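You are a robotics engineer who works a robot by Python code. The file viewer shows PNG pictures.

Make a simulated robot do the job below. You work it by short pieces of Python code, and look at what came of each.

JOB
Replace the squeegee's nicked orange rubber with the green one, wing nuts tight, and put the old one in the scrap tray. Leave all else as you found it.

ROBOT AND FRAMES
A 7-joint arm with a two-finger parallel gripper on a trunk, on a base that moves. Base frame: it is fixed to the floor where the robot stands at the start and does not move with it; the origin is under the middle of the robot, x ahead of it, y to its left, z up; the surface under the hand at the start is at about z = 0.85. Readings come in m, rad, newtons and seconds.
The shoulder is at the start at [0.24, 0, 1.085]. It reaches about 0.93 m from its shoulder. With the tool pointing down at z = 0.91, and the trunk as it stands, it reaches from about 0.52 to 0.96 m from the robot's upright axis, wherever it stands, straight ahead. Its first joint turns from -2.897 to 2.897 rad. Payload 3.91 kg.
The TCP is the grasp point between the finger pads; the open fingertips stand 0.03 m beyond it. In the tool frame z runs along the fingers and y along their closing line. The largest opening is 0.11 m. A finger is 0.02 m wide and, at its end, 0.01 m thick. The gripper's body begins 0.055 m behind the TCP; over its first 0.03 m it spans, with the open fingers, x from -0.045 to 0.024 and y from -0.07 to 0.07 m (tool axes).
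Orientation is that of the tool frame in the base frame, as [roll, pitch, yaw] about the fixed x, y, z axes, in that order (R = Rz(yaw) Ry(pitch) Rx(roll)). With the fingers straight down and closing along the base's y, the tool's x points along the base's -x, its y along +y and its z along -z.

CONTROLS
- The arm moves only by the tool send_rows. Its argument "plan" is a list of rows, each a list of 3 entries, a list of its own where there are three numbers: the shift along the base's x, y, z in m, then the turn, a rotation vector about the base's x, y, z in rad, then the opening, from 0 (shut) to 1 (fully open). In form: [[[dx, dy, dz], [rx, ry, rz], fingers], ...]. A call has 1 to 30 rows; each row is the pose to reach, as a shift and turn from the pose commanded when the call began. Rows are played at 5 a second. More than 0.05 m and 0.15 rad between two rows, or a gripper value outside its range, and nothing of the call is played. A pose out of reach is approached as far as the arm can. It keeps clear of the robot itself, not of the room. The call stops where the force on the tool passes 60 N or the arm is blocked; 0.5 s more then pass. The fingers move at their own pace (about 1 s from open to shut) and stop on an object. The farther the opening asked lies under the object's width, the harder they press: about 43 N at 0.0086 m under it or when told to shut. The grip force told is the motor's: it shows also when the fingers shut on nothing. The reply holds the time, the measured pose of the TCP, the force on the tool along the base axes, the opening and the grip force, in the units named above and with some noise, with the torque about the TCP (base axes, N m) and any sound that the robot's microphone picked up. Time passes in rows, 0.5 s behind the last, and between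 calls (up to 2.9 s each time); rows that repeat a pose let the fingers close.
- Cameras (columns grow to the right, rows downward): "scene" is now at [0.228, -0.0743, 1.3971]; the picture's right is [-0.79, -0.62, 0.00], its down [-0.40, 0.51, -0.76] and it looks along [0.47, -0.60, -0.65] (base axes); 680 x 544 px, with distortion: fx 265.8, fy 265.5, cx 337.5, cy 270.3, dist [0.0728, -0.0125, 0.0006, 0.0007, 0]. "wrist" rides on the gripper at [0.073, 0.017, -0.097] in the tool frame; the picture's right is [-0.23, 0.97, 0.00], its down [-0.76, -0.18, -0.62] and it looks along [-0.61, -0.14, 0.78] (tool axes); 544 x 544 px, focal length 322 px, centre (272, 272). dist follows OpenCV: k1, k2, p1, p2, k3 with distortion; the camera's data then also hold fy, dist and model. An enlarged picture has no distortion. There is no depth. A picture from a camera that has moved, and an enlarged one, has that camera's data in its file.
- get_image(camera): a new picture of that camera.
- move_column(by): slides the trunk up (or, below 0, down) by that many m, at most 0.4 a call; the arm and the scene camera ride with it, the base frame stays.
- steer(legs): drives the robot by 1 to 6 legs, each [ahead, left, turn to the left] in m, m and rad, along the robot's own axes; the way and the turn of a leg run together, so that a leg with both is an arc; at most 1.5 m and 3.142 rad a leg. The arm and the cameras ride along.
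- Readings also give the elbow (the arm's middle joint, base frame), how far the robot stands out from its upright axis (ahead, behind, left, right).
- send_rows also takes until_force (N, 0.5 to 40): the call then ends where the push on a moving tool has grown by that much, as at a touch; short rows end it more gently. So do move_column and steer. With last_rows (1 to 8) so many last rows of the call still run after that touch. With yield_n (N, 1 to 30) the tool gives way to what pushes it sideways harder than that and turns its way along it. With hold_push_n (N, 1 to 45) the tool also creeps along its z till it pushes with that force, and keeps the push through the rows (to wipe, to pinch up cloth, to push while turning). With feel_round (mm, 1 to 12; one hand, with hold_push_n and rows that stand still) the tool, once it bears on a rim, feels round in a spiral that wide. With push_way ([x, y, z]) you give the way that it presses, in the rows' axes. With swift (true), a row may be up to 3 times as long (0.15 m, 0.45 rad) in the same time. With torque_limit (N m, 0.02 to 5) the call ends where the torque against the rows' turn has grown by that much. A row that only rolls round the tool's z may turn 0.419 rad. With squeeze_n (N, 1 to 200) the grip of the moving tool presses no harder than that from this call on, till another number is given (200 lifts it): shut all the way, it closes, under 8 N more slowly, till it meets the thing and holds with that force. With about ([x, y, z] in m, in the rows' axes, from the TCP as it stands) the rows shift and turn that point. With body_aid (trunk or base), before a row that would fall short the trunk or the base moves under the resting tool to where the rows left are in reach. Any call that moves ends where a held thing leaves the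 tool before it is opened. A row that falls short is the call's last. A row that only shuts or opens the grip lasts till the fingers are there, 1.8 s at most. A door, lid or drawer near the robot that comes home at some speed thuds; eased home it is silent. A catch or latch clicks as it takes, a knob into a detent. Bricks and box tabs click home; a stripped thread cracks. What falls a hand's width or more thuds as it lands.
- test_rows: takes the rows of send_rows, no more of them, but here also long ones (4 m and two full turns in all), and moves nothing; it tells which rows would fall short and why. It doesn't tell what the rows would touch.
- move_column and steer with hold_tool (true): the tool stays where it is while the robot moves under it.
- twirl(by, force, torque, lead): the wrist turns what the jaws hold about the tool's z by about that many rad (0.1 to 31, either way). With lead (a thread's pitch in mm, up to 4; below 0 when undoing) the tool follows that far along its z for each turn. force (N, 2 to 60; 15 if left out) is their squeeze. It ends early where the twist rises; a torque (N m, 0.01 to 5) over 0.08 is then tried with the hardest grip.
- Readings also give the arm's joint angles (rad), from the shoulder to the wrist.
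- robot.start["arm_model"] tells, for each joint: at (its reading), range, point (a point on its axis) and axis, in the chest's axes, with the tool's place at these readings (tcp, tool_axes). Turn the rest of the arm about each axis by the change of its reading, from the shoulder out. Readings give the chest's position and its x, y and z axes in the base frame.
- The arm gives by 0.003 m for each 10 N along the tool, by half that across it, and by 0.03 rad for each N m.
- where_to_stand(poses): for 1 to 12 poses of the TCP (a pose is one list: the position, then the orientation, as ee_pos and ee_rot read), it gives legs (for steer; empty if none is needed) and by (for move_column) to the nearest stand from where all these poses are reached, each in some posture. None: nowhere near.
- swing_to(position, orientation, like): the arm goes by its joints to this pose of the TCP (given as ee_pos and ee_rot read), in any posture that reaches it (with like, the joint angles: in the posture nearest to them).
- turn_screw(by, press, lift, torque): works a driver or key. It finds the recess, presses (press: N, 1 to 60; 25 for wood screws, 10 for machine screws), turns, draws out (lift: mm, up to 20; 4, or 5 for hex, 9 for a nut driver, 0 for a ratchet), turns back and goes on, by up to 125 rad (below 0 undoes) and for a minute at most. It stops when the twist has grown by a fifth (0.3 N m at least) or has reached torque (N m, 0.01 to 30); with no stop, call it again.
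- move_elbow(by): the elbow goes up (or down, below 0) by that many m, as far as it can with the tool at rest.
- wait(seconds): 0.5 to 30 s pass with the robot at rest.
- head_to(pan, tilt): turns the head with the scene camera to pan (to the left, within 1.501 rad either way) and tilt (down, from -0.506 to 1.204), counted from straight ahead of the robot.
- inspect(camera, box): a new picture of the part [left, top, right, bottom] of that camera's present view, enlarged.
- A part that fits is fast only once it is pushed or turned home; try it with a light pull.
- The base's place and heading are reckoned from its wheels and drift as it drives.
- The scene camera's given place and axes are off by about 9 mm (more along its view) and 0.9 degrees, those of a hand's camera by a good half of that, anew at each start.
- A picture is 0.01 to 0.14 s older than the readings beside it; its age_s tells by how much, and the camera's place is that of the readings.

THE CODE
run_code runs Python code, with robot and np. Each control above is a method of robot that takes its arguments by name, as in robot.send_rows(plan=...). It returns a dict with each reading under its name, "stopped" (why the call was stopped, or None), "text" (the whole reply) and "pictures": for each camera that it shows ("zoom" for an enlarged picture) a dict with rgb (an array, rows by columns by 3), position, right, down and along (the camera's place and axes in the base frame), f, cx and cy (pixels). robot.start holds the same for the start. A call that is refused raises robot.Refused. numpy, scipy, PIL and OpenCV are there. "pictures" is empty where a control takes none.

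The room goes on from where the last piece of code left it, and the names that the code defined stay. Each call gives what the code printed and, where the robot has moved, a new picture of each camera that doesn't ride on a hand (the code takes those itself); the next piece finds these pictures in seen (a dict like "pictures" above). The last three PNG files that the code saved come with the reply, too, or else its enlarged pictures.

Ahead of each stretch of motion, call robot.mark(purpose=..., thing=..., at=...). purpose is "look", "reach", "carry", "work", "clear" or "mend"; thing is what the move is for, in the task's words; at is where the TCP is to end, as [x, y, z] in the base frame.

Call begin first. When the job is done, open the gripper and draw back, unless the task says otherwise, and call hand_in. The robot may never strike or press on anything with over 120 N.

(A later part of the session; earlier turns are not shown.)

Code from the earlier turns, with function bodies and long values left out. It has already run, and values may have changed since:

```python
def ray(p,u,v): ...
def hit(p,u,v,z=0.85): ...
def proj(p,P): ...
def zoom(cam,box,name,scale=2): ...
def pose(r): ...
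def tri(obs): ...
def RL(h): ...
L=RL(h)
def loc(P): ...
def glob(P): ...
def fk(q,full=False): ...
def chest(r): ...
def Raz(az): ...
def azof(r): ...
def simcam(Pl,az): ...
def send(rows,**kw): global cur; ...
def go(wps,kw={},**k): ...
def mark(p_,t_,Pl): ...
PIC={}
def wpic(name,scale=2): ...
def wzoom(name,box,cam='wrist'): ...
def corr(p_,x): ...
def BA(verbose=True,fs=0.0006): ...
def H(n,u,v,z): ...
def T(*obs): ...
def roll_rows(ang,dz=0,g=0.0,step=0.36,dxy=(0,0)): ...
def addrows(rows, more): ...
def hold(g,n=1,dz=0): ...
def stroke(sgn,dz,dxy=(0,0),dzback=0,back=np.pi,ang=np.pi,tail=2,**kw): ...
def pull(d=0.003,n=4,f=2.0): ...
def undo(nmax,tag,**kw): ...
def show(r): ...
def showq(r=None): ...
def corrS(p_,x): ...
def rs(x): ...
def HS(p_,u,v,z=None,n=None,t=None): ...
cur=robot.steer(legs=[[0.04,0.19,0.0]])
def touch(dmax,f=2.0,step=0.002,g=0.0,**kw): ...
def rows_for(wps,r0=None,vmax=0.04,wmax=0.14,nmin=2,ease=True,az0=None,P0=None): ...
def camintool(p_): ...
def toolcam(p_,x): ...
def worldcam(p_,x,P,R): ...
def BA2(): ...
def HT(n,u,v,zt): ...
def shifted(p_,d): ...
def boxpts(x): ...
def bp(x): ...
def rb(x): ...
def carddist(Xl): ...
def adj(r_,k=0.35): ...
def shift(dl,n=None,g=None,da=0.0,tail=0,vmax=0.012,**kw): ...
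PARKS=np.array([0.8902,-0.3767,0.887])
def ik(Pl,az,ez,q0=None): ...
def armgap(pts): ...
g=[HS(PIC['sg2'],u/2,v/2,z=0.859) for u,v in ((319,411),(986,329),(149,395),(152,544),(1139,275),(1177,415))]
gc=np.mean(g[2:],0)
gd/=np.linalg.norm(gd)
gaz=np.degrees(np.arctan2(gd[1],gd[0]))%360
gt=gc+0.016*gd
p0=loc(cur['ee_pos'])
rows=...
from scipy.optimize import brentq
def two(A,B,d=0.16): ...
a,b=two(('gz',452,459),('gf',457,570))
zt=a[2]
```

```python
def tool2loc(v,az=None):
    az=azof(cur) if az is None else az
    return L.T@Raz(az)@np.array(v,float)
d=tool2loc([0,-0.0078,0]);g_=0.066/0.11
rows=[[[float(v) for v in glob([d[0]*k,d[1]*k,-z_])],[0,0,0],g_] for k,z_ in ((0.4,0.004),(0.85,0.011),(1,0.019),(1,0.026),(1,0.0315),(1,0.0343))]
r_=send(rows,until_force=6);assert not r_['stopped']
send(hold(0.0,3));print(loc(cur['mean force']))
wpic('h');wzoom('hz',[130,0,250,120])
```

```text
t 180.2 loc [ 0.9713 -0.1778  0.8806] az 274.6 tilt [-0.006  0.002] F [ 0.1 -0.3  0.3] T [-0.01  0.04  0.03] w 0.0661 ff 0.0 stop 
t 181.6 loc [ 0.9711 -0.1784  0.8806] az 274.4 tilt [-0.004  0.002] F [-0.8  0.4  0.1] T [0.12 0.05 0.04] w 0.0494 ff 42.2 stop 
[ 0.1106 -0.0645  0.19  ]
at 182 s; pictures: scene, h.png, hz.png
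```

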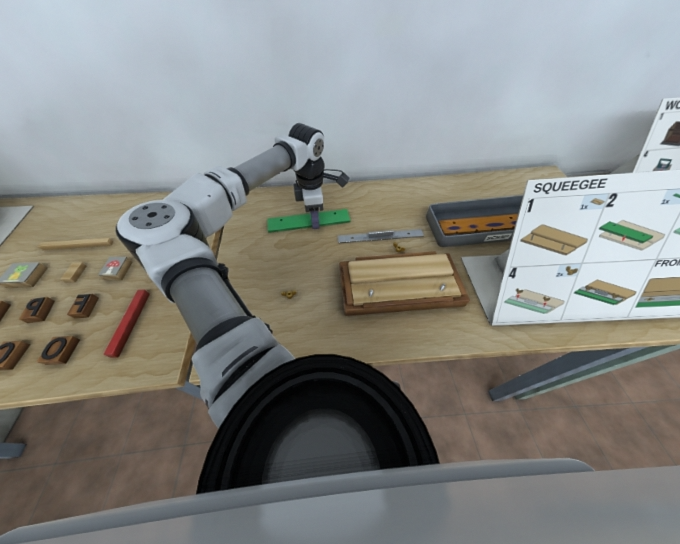

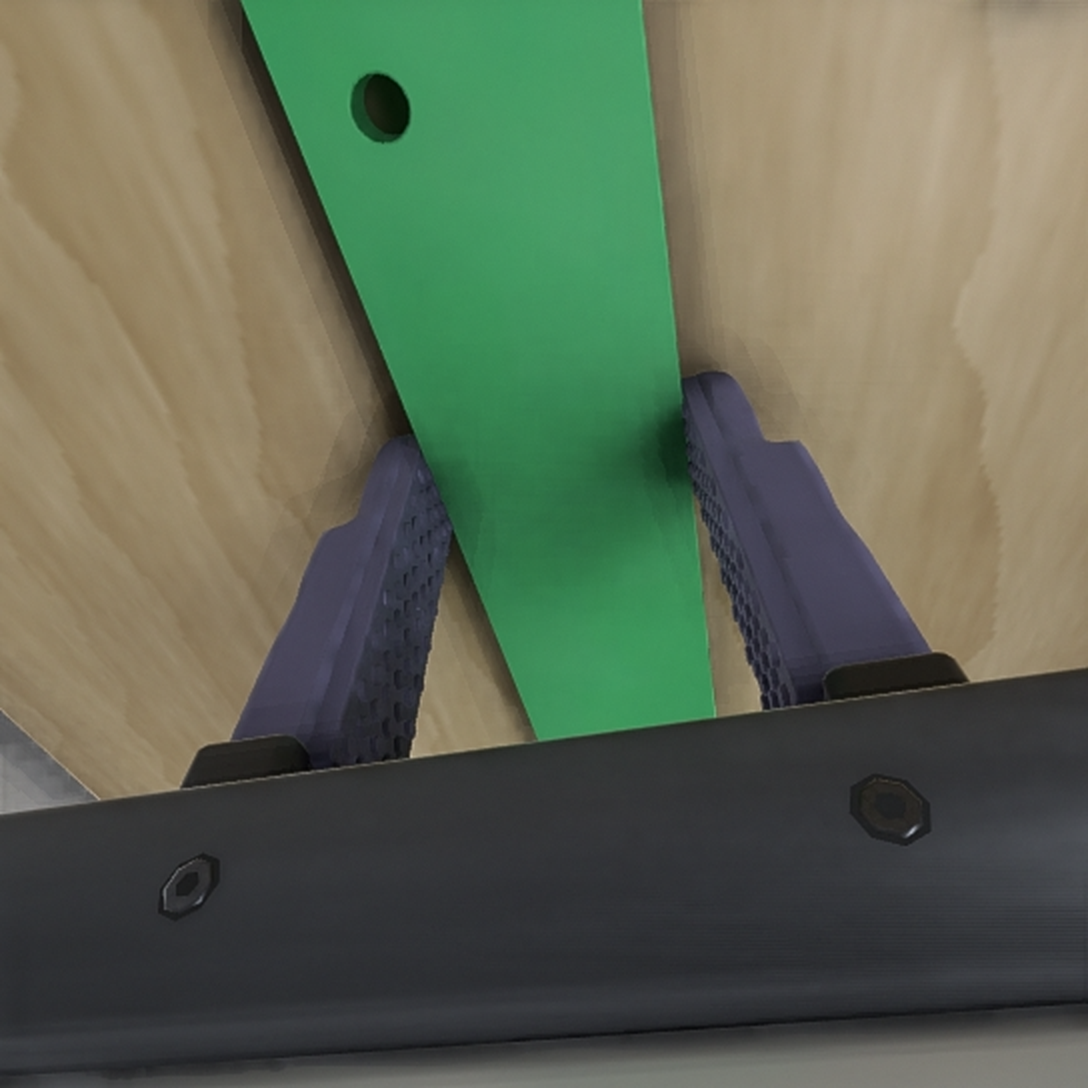

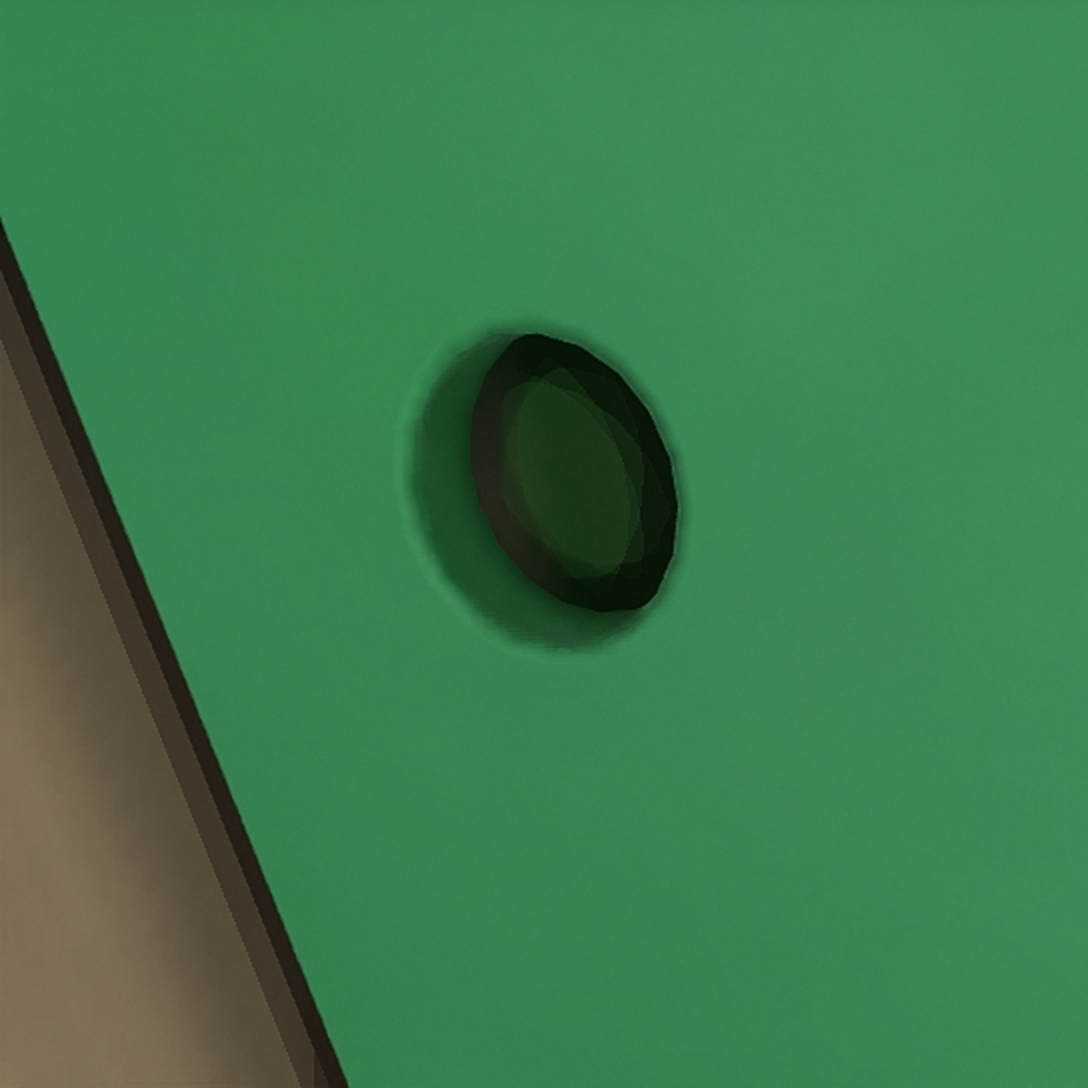

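```python
zt=0.0235
hg=HT('hz',543,487,zt);e=[HT('h',242,0,zt),HT('h',538,741,zt),HT('h',641,0,zt),HT('h',716,716,zt)];print(hg,np.array(e))
STR=np.array([0.6805,-0.4549]);STL=np.array([0.6807,-0.2949])
tg=STR-tool2loc(hg,270)[:2];print(tg)
p0=loc(cur['ee_pos'])
mark('carry','green rubber',(tg[0],tg[1],0.921))
rows=rows_for([((p0[0]-0.003,p0[1],0.915),274,0),((0.90,-0.23,0.96),273,0),((0.72,-0.365,0.968),270.3,0),((tg[0],tg[1],0.947),270,0)],vmax=0.035)
send(rows+[rows[-1]]);showq()
wpic('i');wzoom('iz',[130,0,250,120]);wzoom('si',[335,230,480,325],'scene')
```

```text
[ 0.063  -0.0125  0.0235] [[ 0.0778 -0.0256  0.0235]
 [-0.0883 -0.0251  0.0235]
 [ 0.0663  0.0249  0.0235]
 [-0.0879  0.0252  0.0235]]
[ 0.668  -0.3919]
t 184.7 loc [ 0.6682 -0.3936  0.9448] az 270.0 tilt [0.003 0.003] F [ 0.8  0.2 -0.5] T [-0.03  0.01  0.02] w 0.0494 ff 42.5 stop 
   q [-0.539, 1.717, 1.543, 2.32, 1.445, 1.492, -0.206] elbow [ 0.707 -0.036  1.175] trunk [-0.635, 0.048] [3.142, -2.793]
at 185 s; pictures: scene, i.png, iz.png, si.png
```

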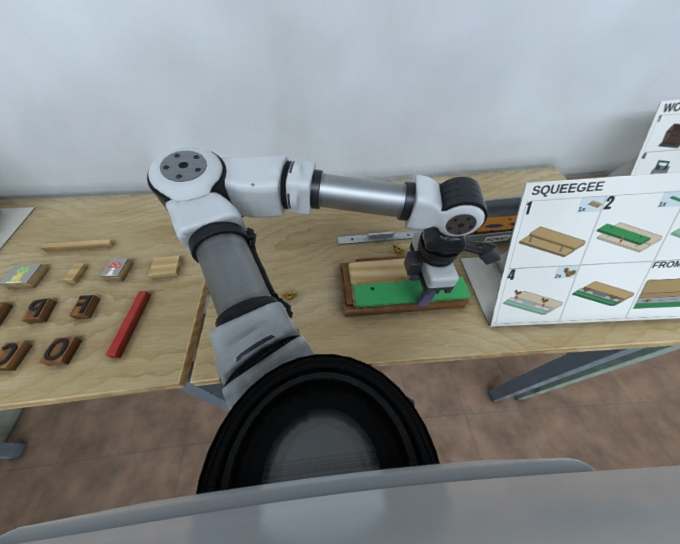

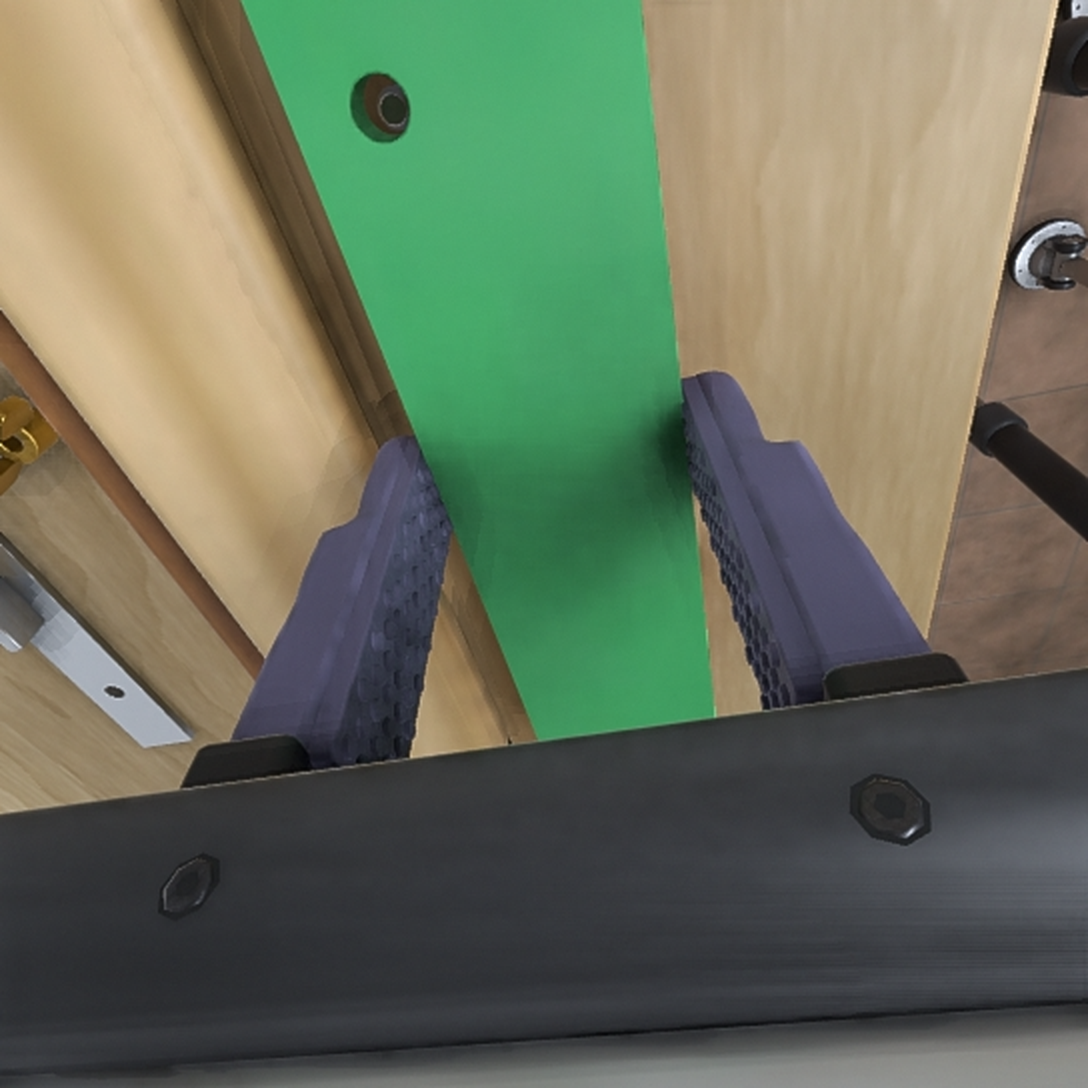

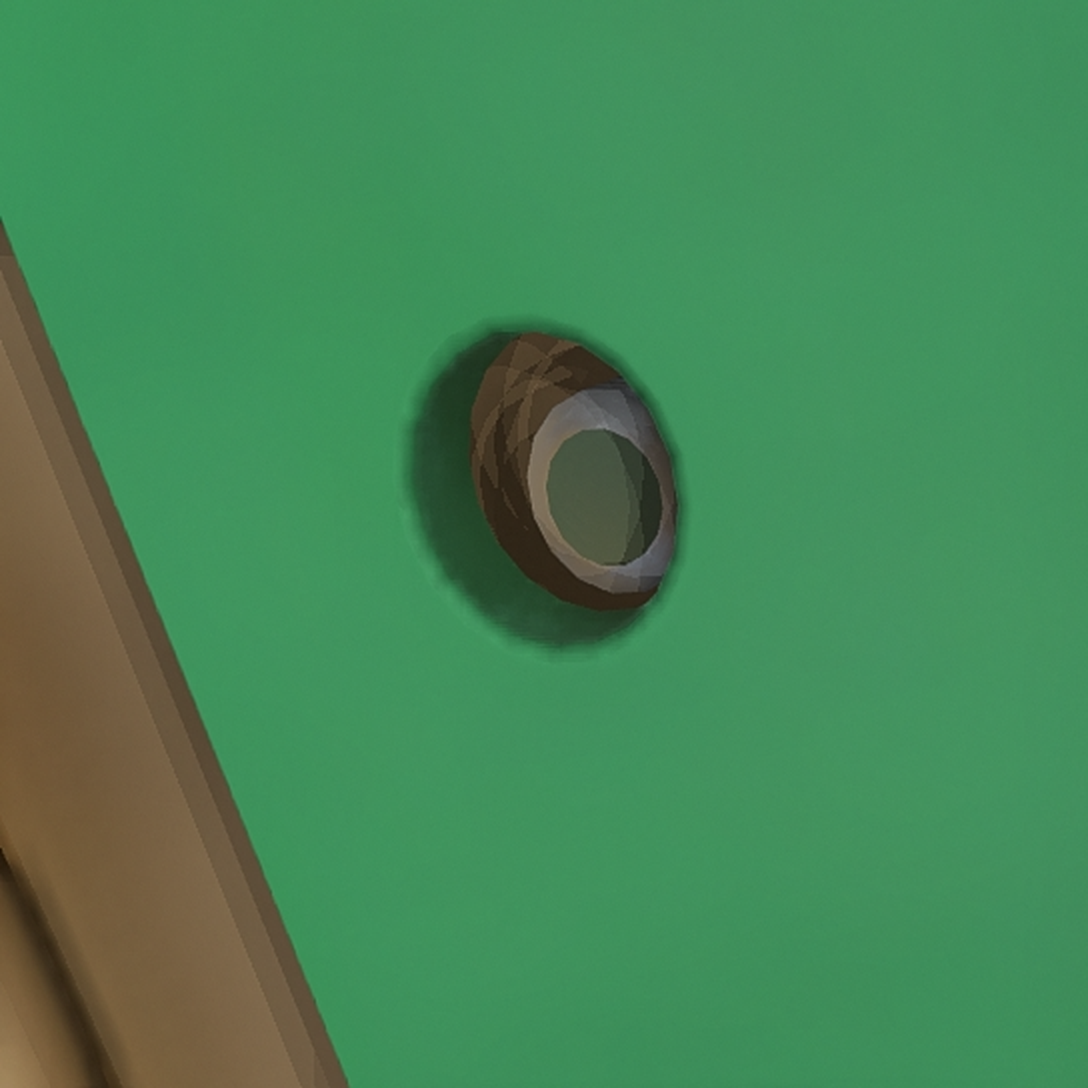

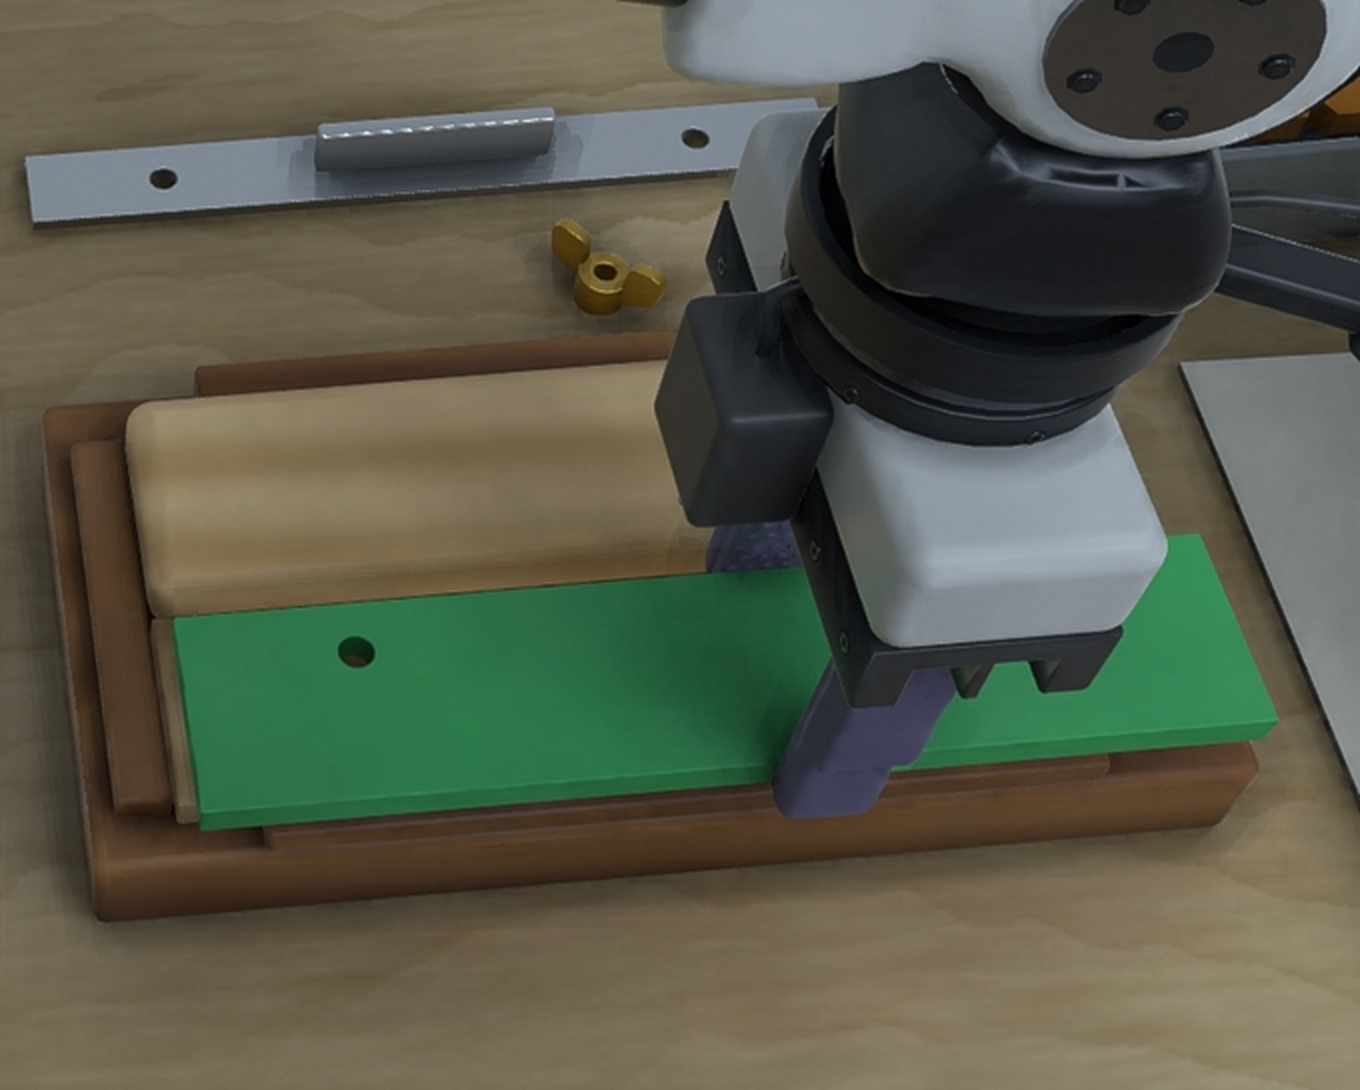

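```python
for zt in (0.0355,0.0375):print('stud',HT('iz',603,497,zt),'hole',hg)
print('step line',HT('i',175,0,0.0575),HT('i',372,440,0.0575),HT('i',509,741,0.0575))
print('left hole',HS(PIC['si'],356/2,652/2,z=0.9225),'ref corner',HS(PIC['si'],152/2,619/2,z=0.8885))
print('left stud',HS(PIC['ss3'],344/2,680/2,z=0.9095),HS(PIC['ss3'],341/2,707/2,z=0.898),'ref corner',HS(PIC['ss3'],152/2,618/2,z=0.8885))
print('rubber edge',HS(PIC['si'],199/2,815/2,z=0.9225),HS(PIC['si'],1278/2,719/2,z=0.9225))
print('studs ss4',HS(PIC['ss4'],346/2,668/2,z=0.9095),HS(PIC['ss4'],1031/2,609/2,z=0.9095))
```

```text
stud [ 0.0619 -0.0133  0.0355] hole [ 0.063  -0.0125  0.0235]
stud [ 0.0619 -0.0137  0.0375] hole [ 0.063  -0.0125  0.0235]
step line [ 0.0841 -0.0483  0.0575] [-0.0027 -0.0482  0.0575] [-0.1337 -0.0472  0.0575]
left hole [ 0.6807 -0.2957  0.9225] ref corner [ 0.7144 -0.2546  0.8885]
left stud [ 0.6808 -0.2943  0.9095] [ 0.6801 -0.2947  0.898 ] ref corner [ 0.7144 -0.2547  0.8885]
rubber edge [ 0.6433 -0.2549  0.9225] [ 0.644  -0.4966  0.9225]
studs ss4 [ 0.6811 -0.2945  0.9095] [ 0.6815 -0.4554  0.9095]
at 185 s; pictures: none, as the robot has not moved
```

```python
d=[0.0007,0.0011]
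rows=[[[float(v) for v in glob([d[0],d[1],-z_])],[0,0,0.0025],0.0] for z_ in (0.001,0.003,0.0055,0.008,0.012,0.016,0.020,0.023,0.025,0.027,0.029)]
send(rows,until_force=6)
wpic('j');wzoom('jz',[130,0,250,120]);wzoom('sj',[335,230,480,325],'scene')
```

```text
t 187.6 loc [ 0.6692 -0.3916  0.9208] az 270.0 tilt [0.003 0.003] F [-0.5 -0.7  0.8] T [-0.03 -0.   -0.04] w 0.0494 ff 42.2 stop stopped in row 11: the force on the tool changed by as much as was ask
at 188 s; pictures: scene, j.png, jz.png, sj.png
```

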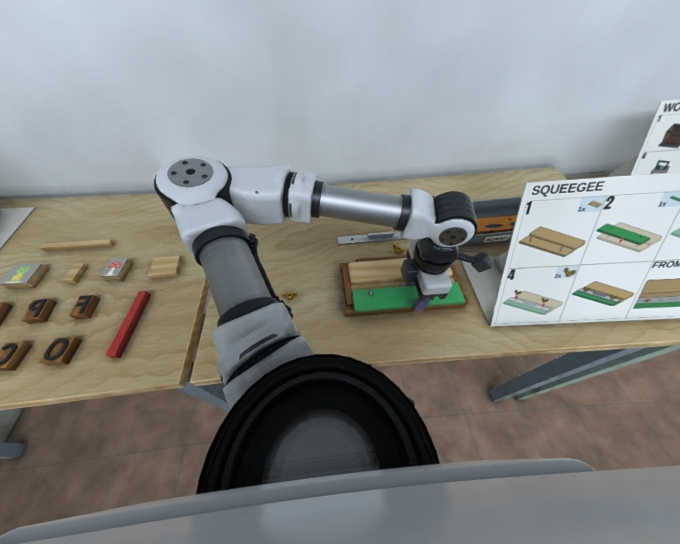

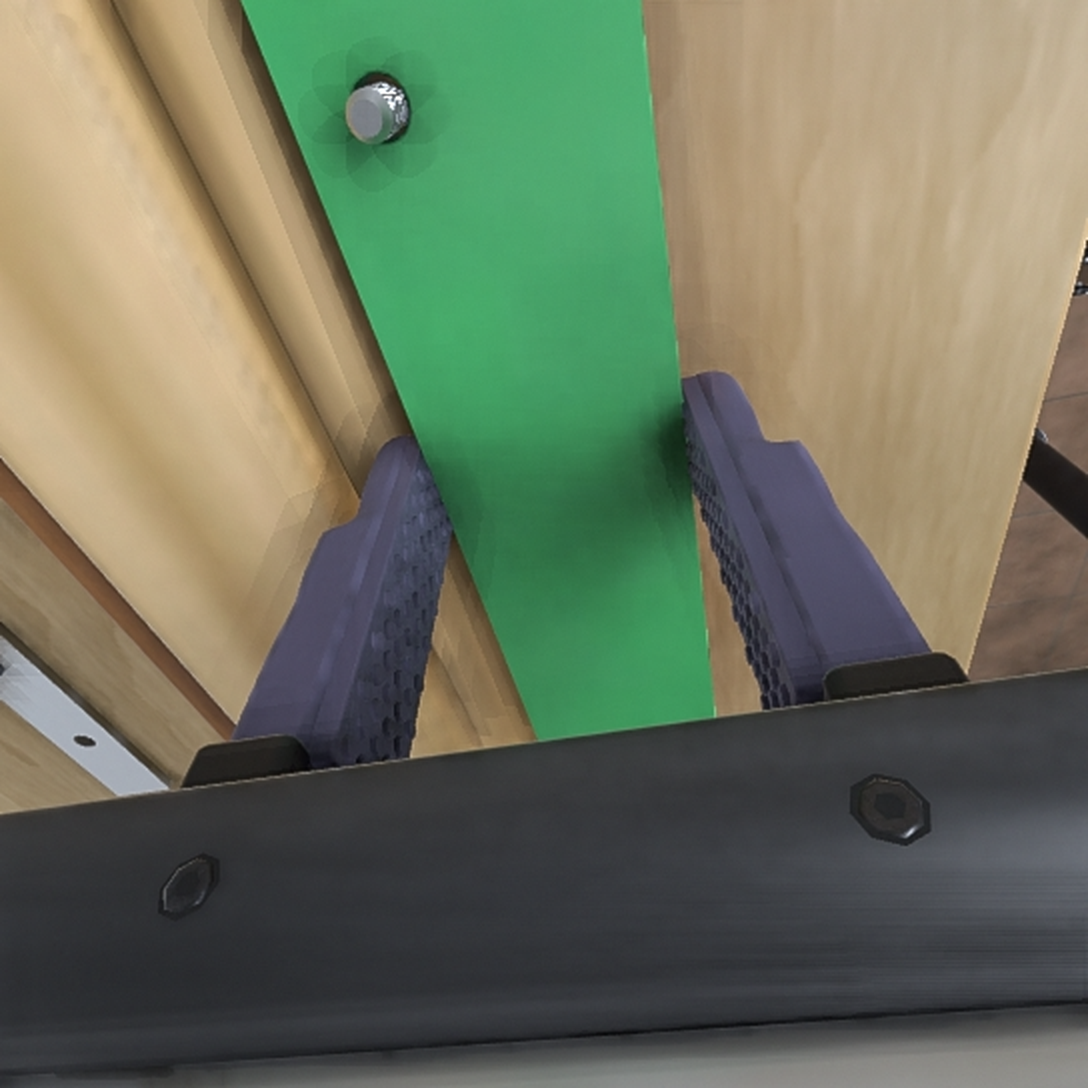

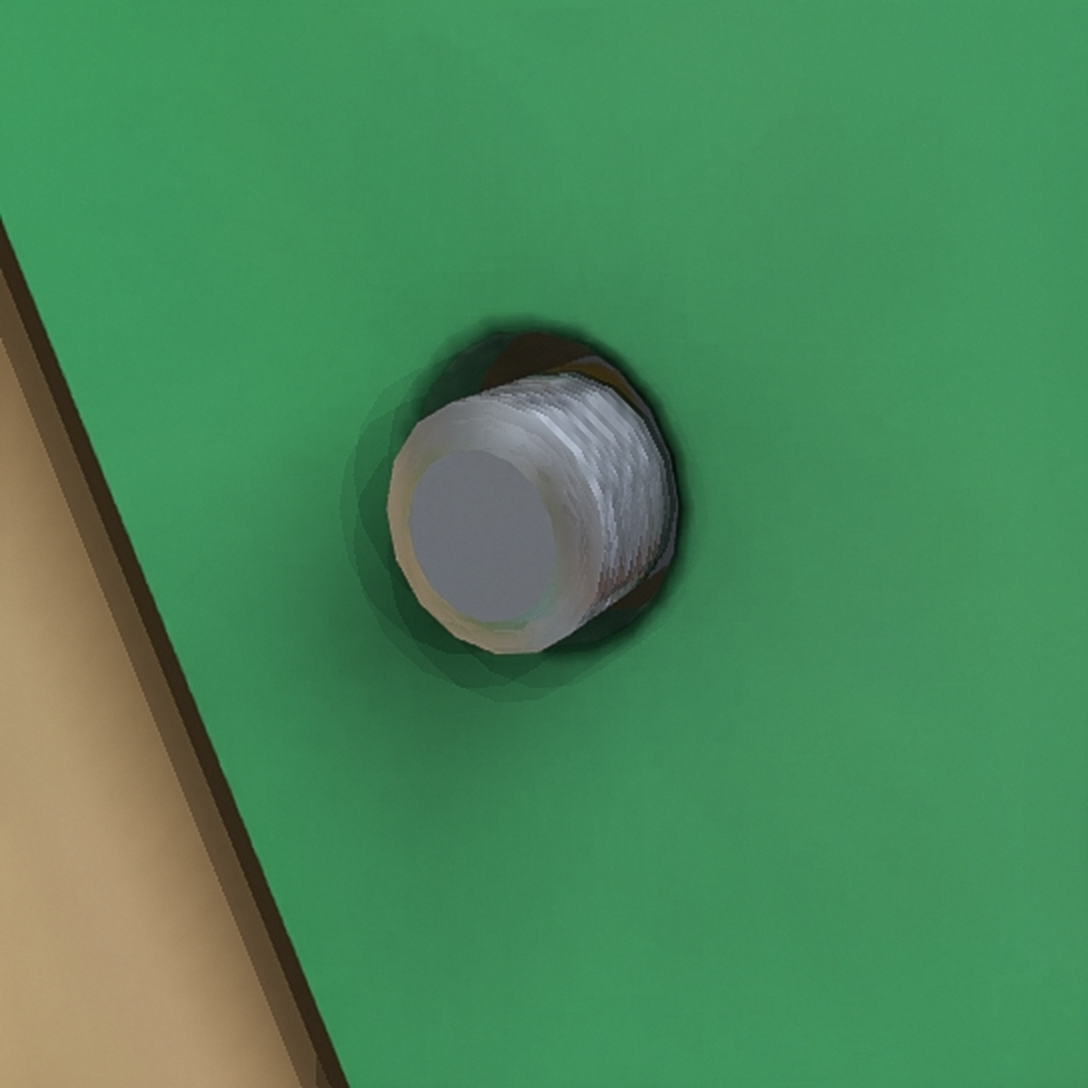

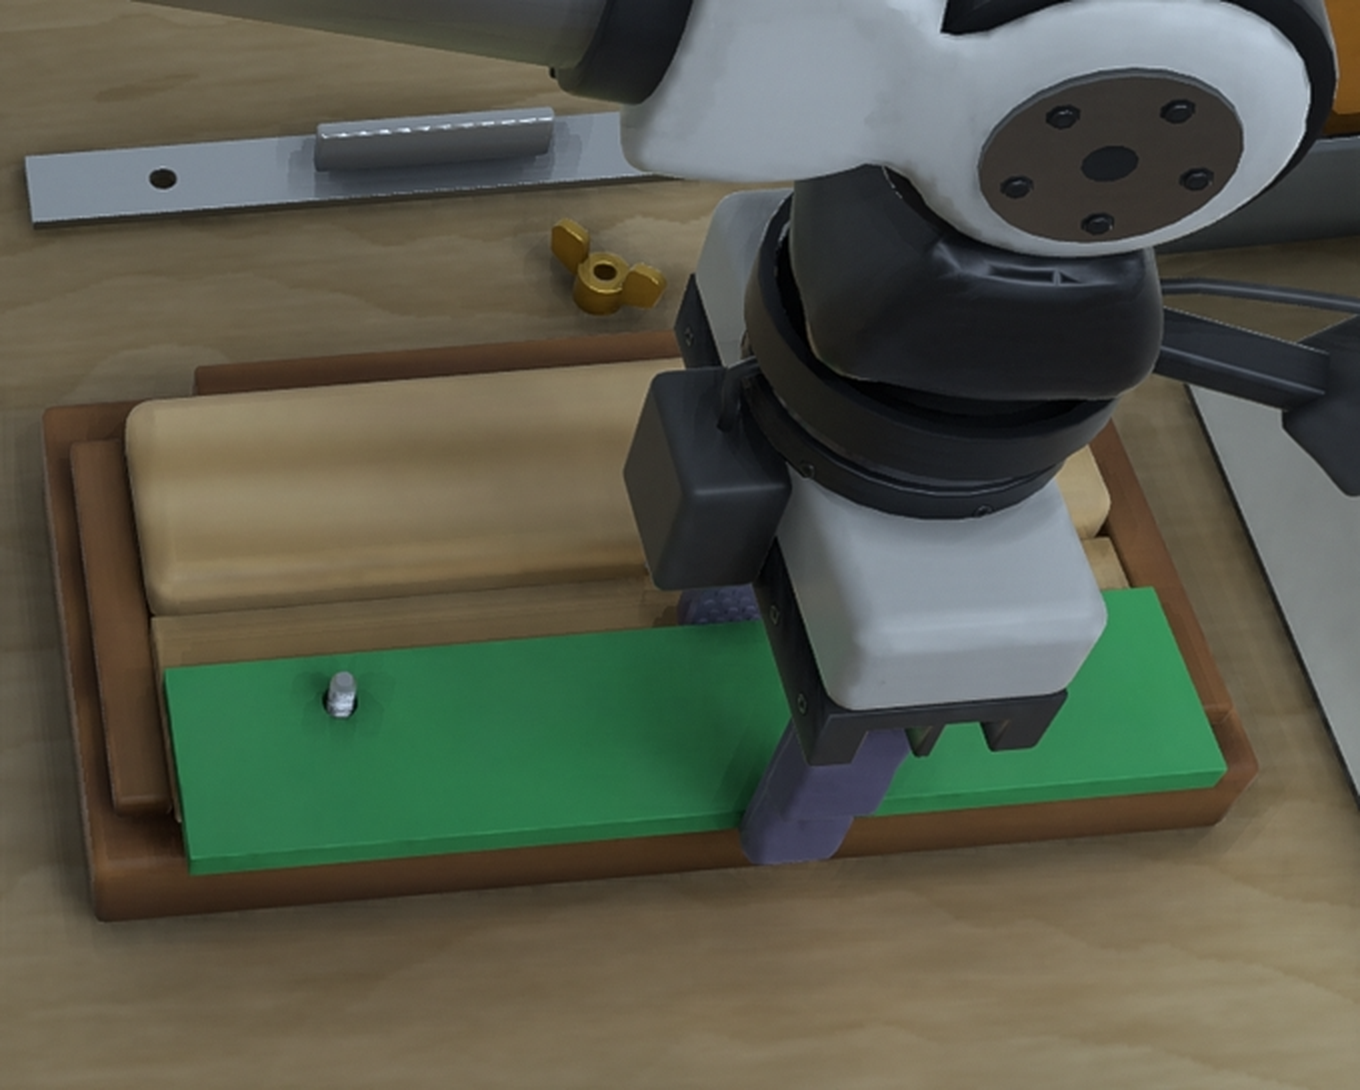

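```python
p0=loc(cur['ee_pos'])
mark('clear','green rubber',(p0[0],p0[1],0.95))
send(hold(0.059/0.11))
mark('reach','clamping strip',tuple(PARKS))
go([((p0[0],p0[1],0.945),270,0.059),((0.72,-0.388,0.968),270,0.045),((0.86,-0.378,0.945),270,0.026),((PARKS[0],PARKS[1],0.912),270,0.026)],vmax=0.035)
wpic('k');wzoom('kz',[180,0,300,120]);wzoom('kf',[260,270,360,370])
```

```text
t 188.4 loc [ 0.6693 -0.3915  0.9208] az 270.0 tilt [0.003 0.003] F [-0.2 -0.2  0. ] T [ 0.01  0.   -0.02] w 0.0593 ff 0.1 stop 
t 191.2 loc [ 0.8901 -0.3771  0.9087] az 269.9 tilt [-0.003  0.002] F [-0.5 -0.1  0.3] T [-0.01 -0.    0.03] w 0.026 ff 0.0 stop
at 191 s; pictures: scene, k.png, kz.png, kf.png
```

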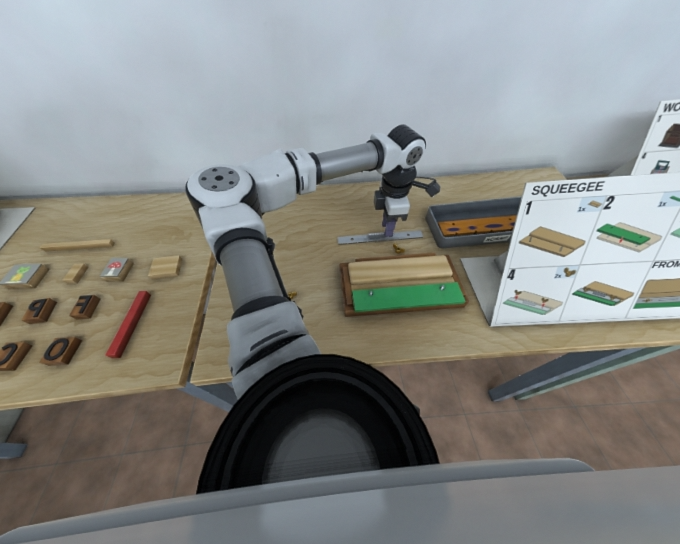

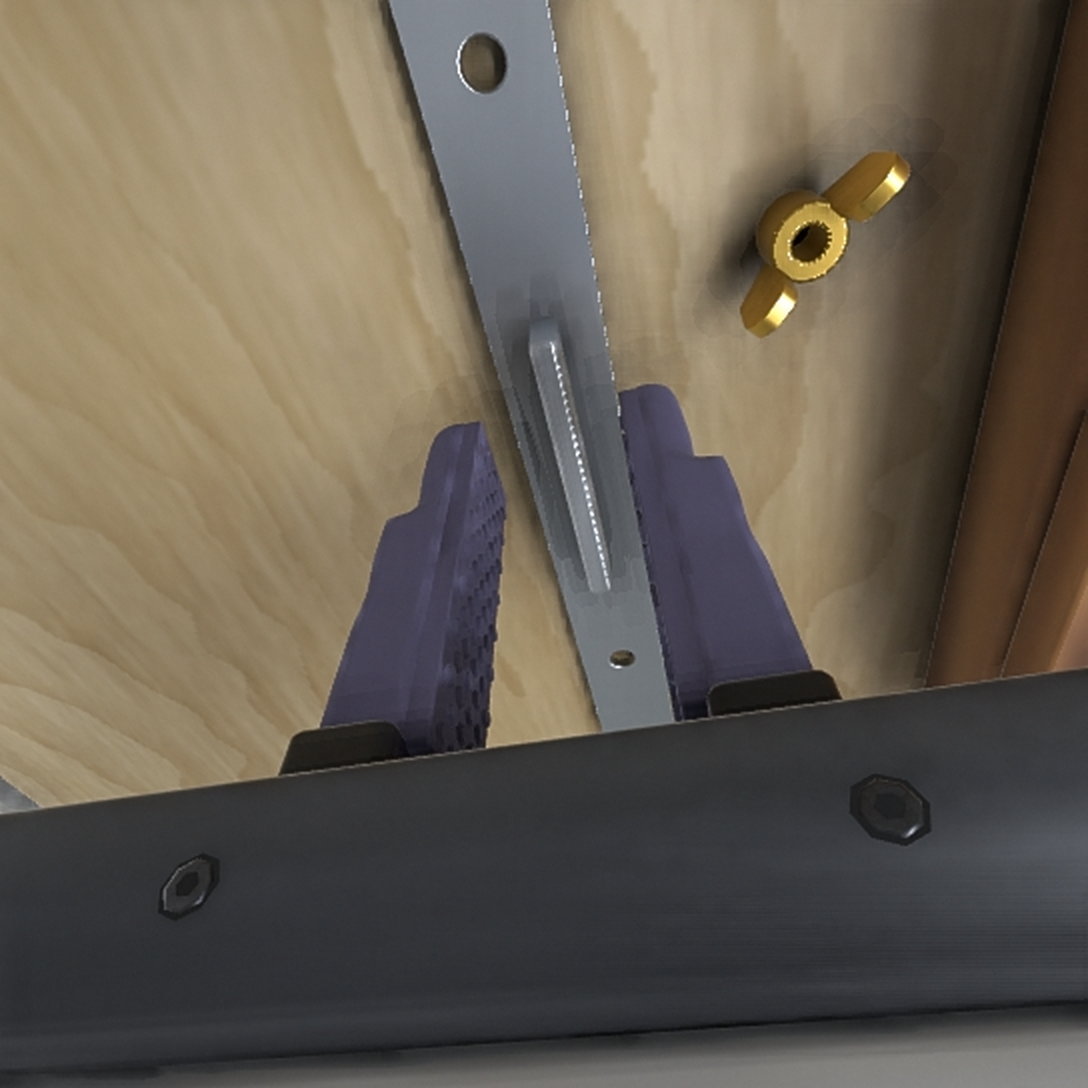

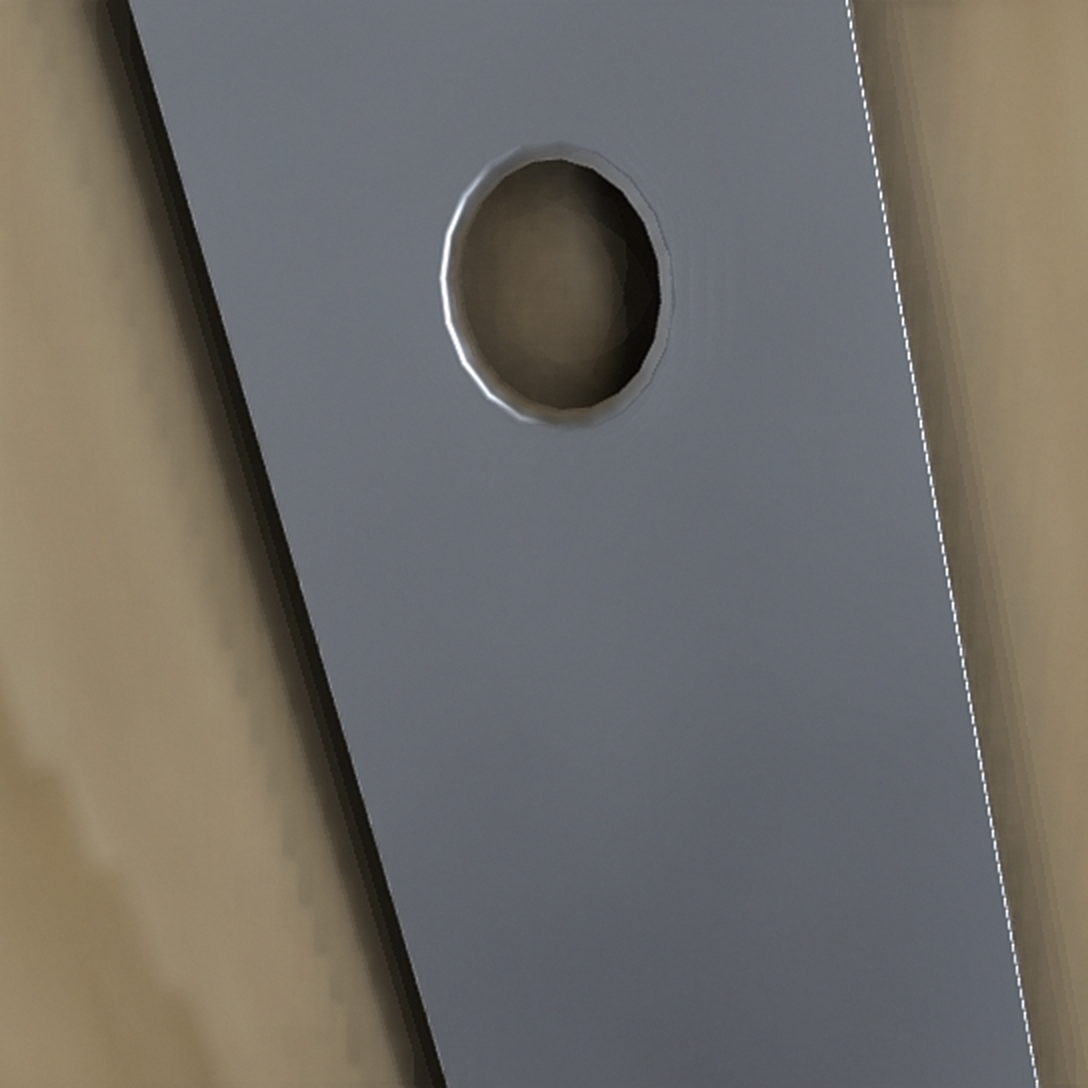

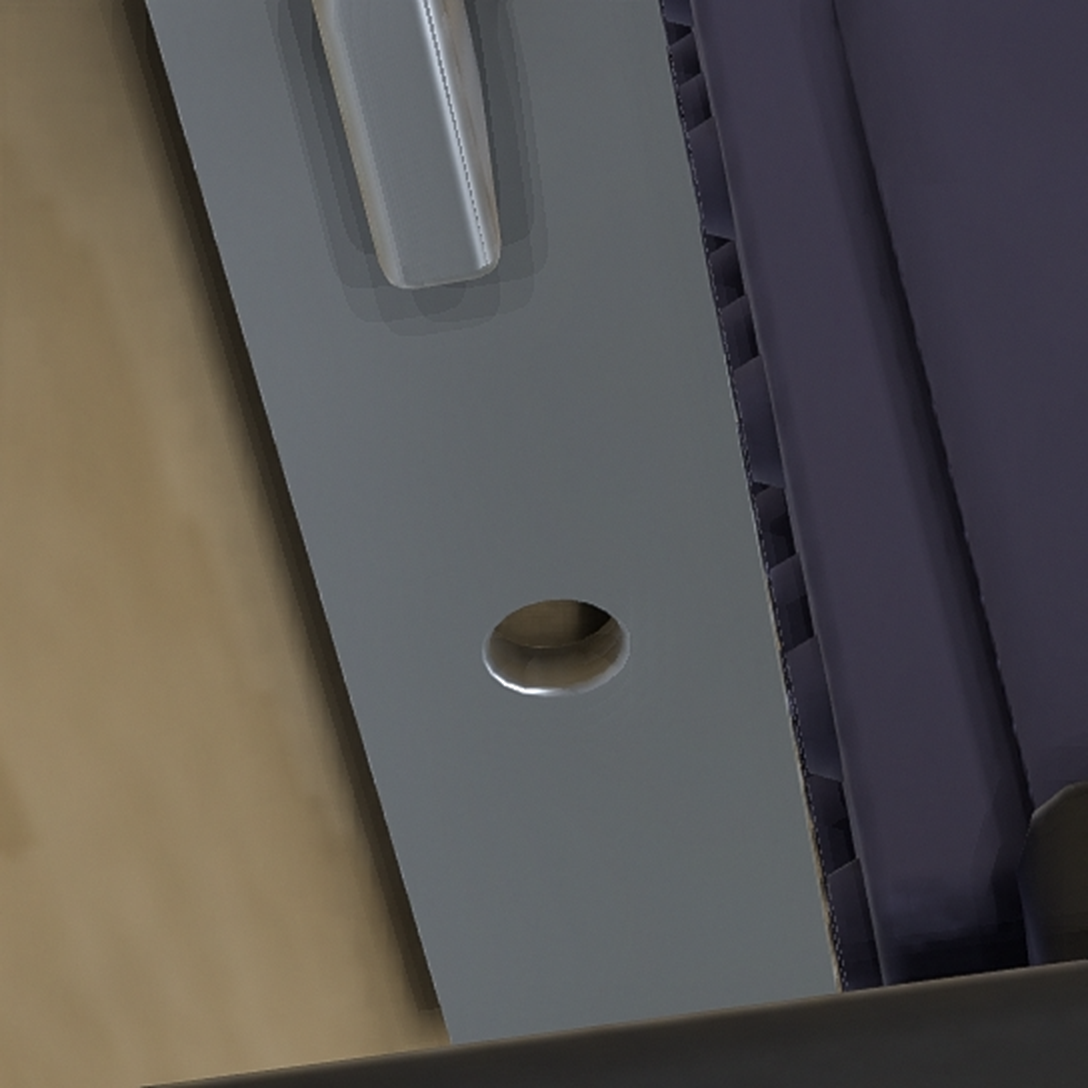

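```python
a,b=two(('kz',557,286),('kf',556,647));yaw=np.arctan2((a-b)[1],(a-b)[0]);print(a,b,np.degrees(yaw))
ymid=a[1]+(b[1]-a[1])*a[0]/0.16
d=tool2loc([0,ymid,0],270);dz=a[2]-0.0338
rows=shift([d[0],d[1],-dz],da=-np.degrees(yaw),n=3);rows=addrows(rows,hold(rows[-1][2]));rows=addrows(rows,hold(0.0,2))
send(rows);wzoom('lz',[180,0,300,120])
hs=np.array([a[0],0,0.0338])
tg=np.array([0.6809,-0.4548])-tool2loc(hs,270)[:2]
mark('carry','clamping strip',(tg[0],tg[1],0.9355))
p0=loc(cur['ee_pos'])
rows=rows_for([((p0[0]-0.002,p0[1],0.92),270,0),((0.83,-0.38,0.963),270,0),((0.71,-0.389,0.968),270,0),((tg[0],tg[1],0.952),270,0)],vmax=0.03)
send(rows+[rows[-1]])
wpic('m');wzoom('mz',[180,0,300,120]);wzoom('sm',[335,230,480,325],'scene')
```

```text
[0.0642 0.0005 0.0557] [-0.0958  0.0011  0.0557] -0.2321994511128948
t 193.3 loc [ 0.8897 -0.3768  0.8873] az 270.3 tilt [-0.007  0.001] F [0.2 0.4 0.2] T [-0.1  -0.03 -0.01] w 0.0047 ff 42.8 stop 
t 195.5 loc [ 0.6813 -0.3887  0.9555] az 269.8 tilt [-0.003  0.001] F [-0.2 -0.1 -1.7] T [0.01 0.04 0.02] w 0.0047 ff 42.7 stop
at 196 s; pictures: scene, m.png, mz.png, sm.png
```

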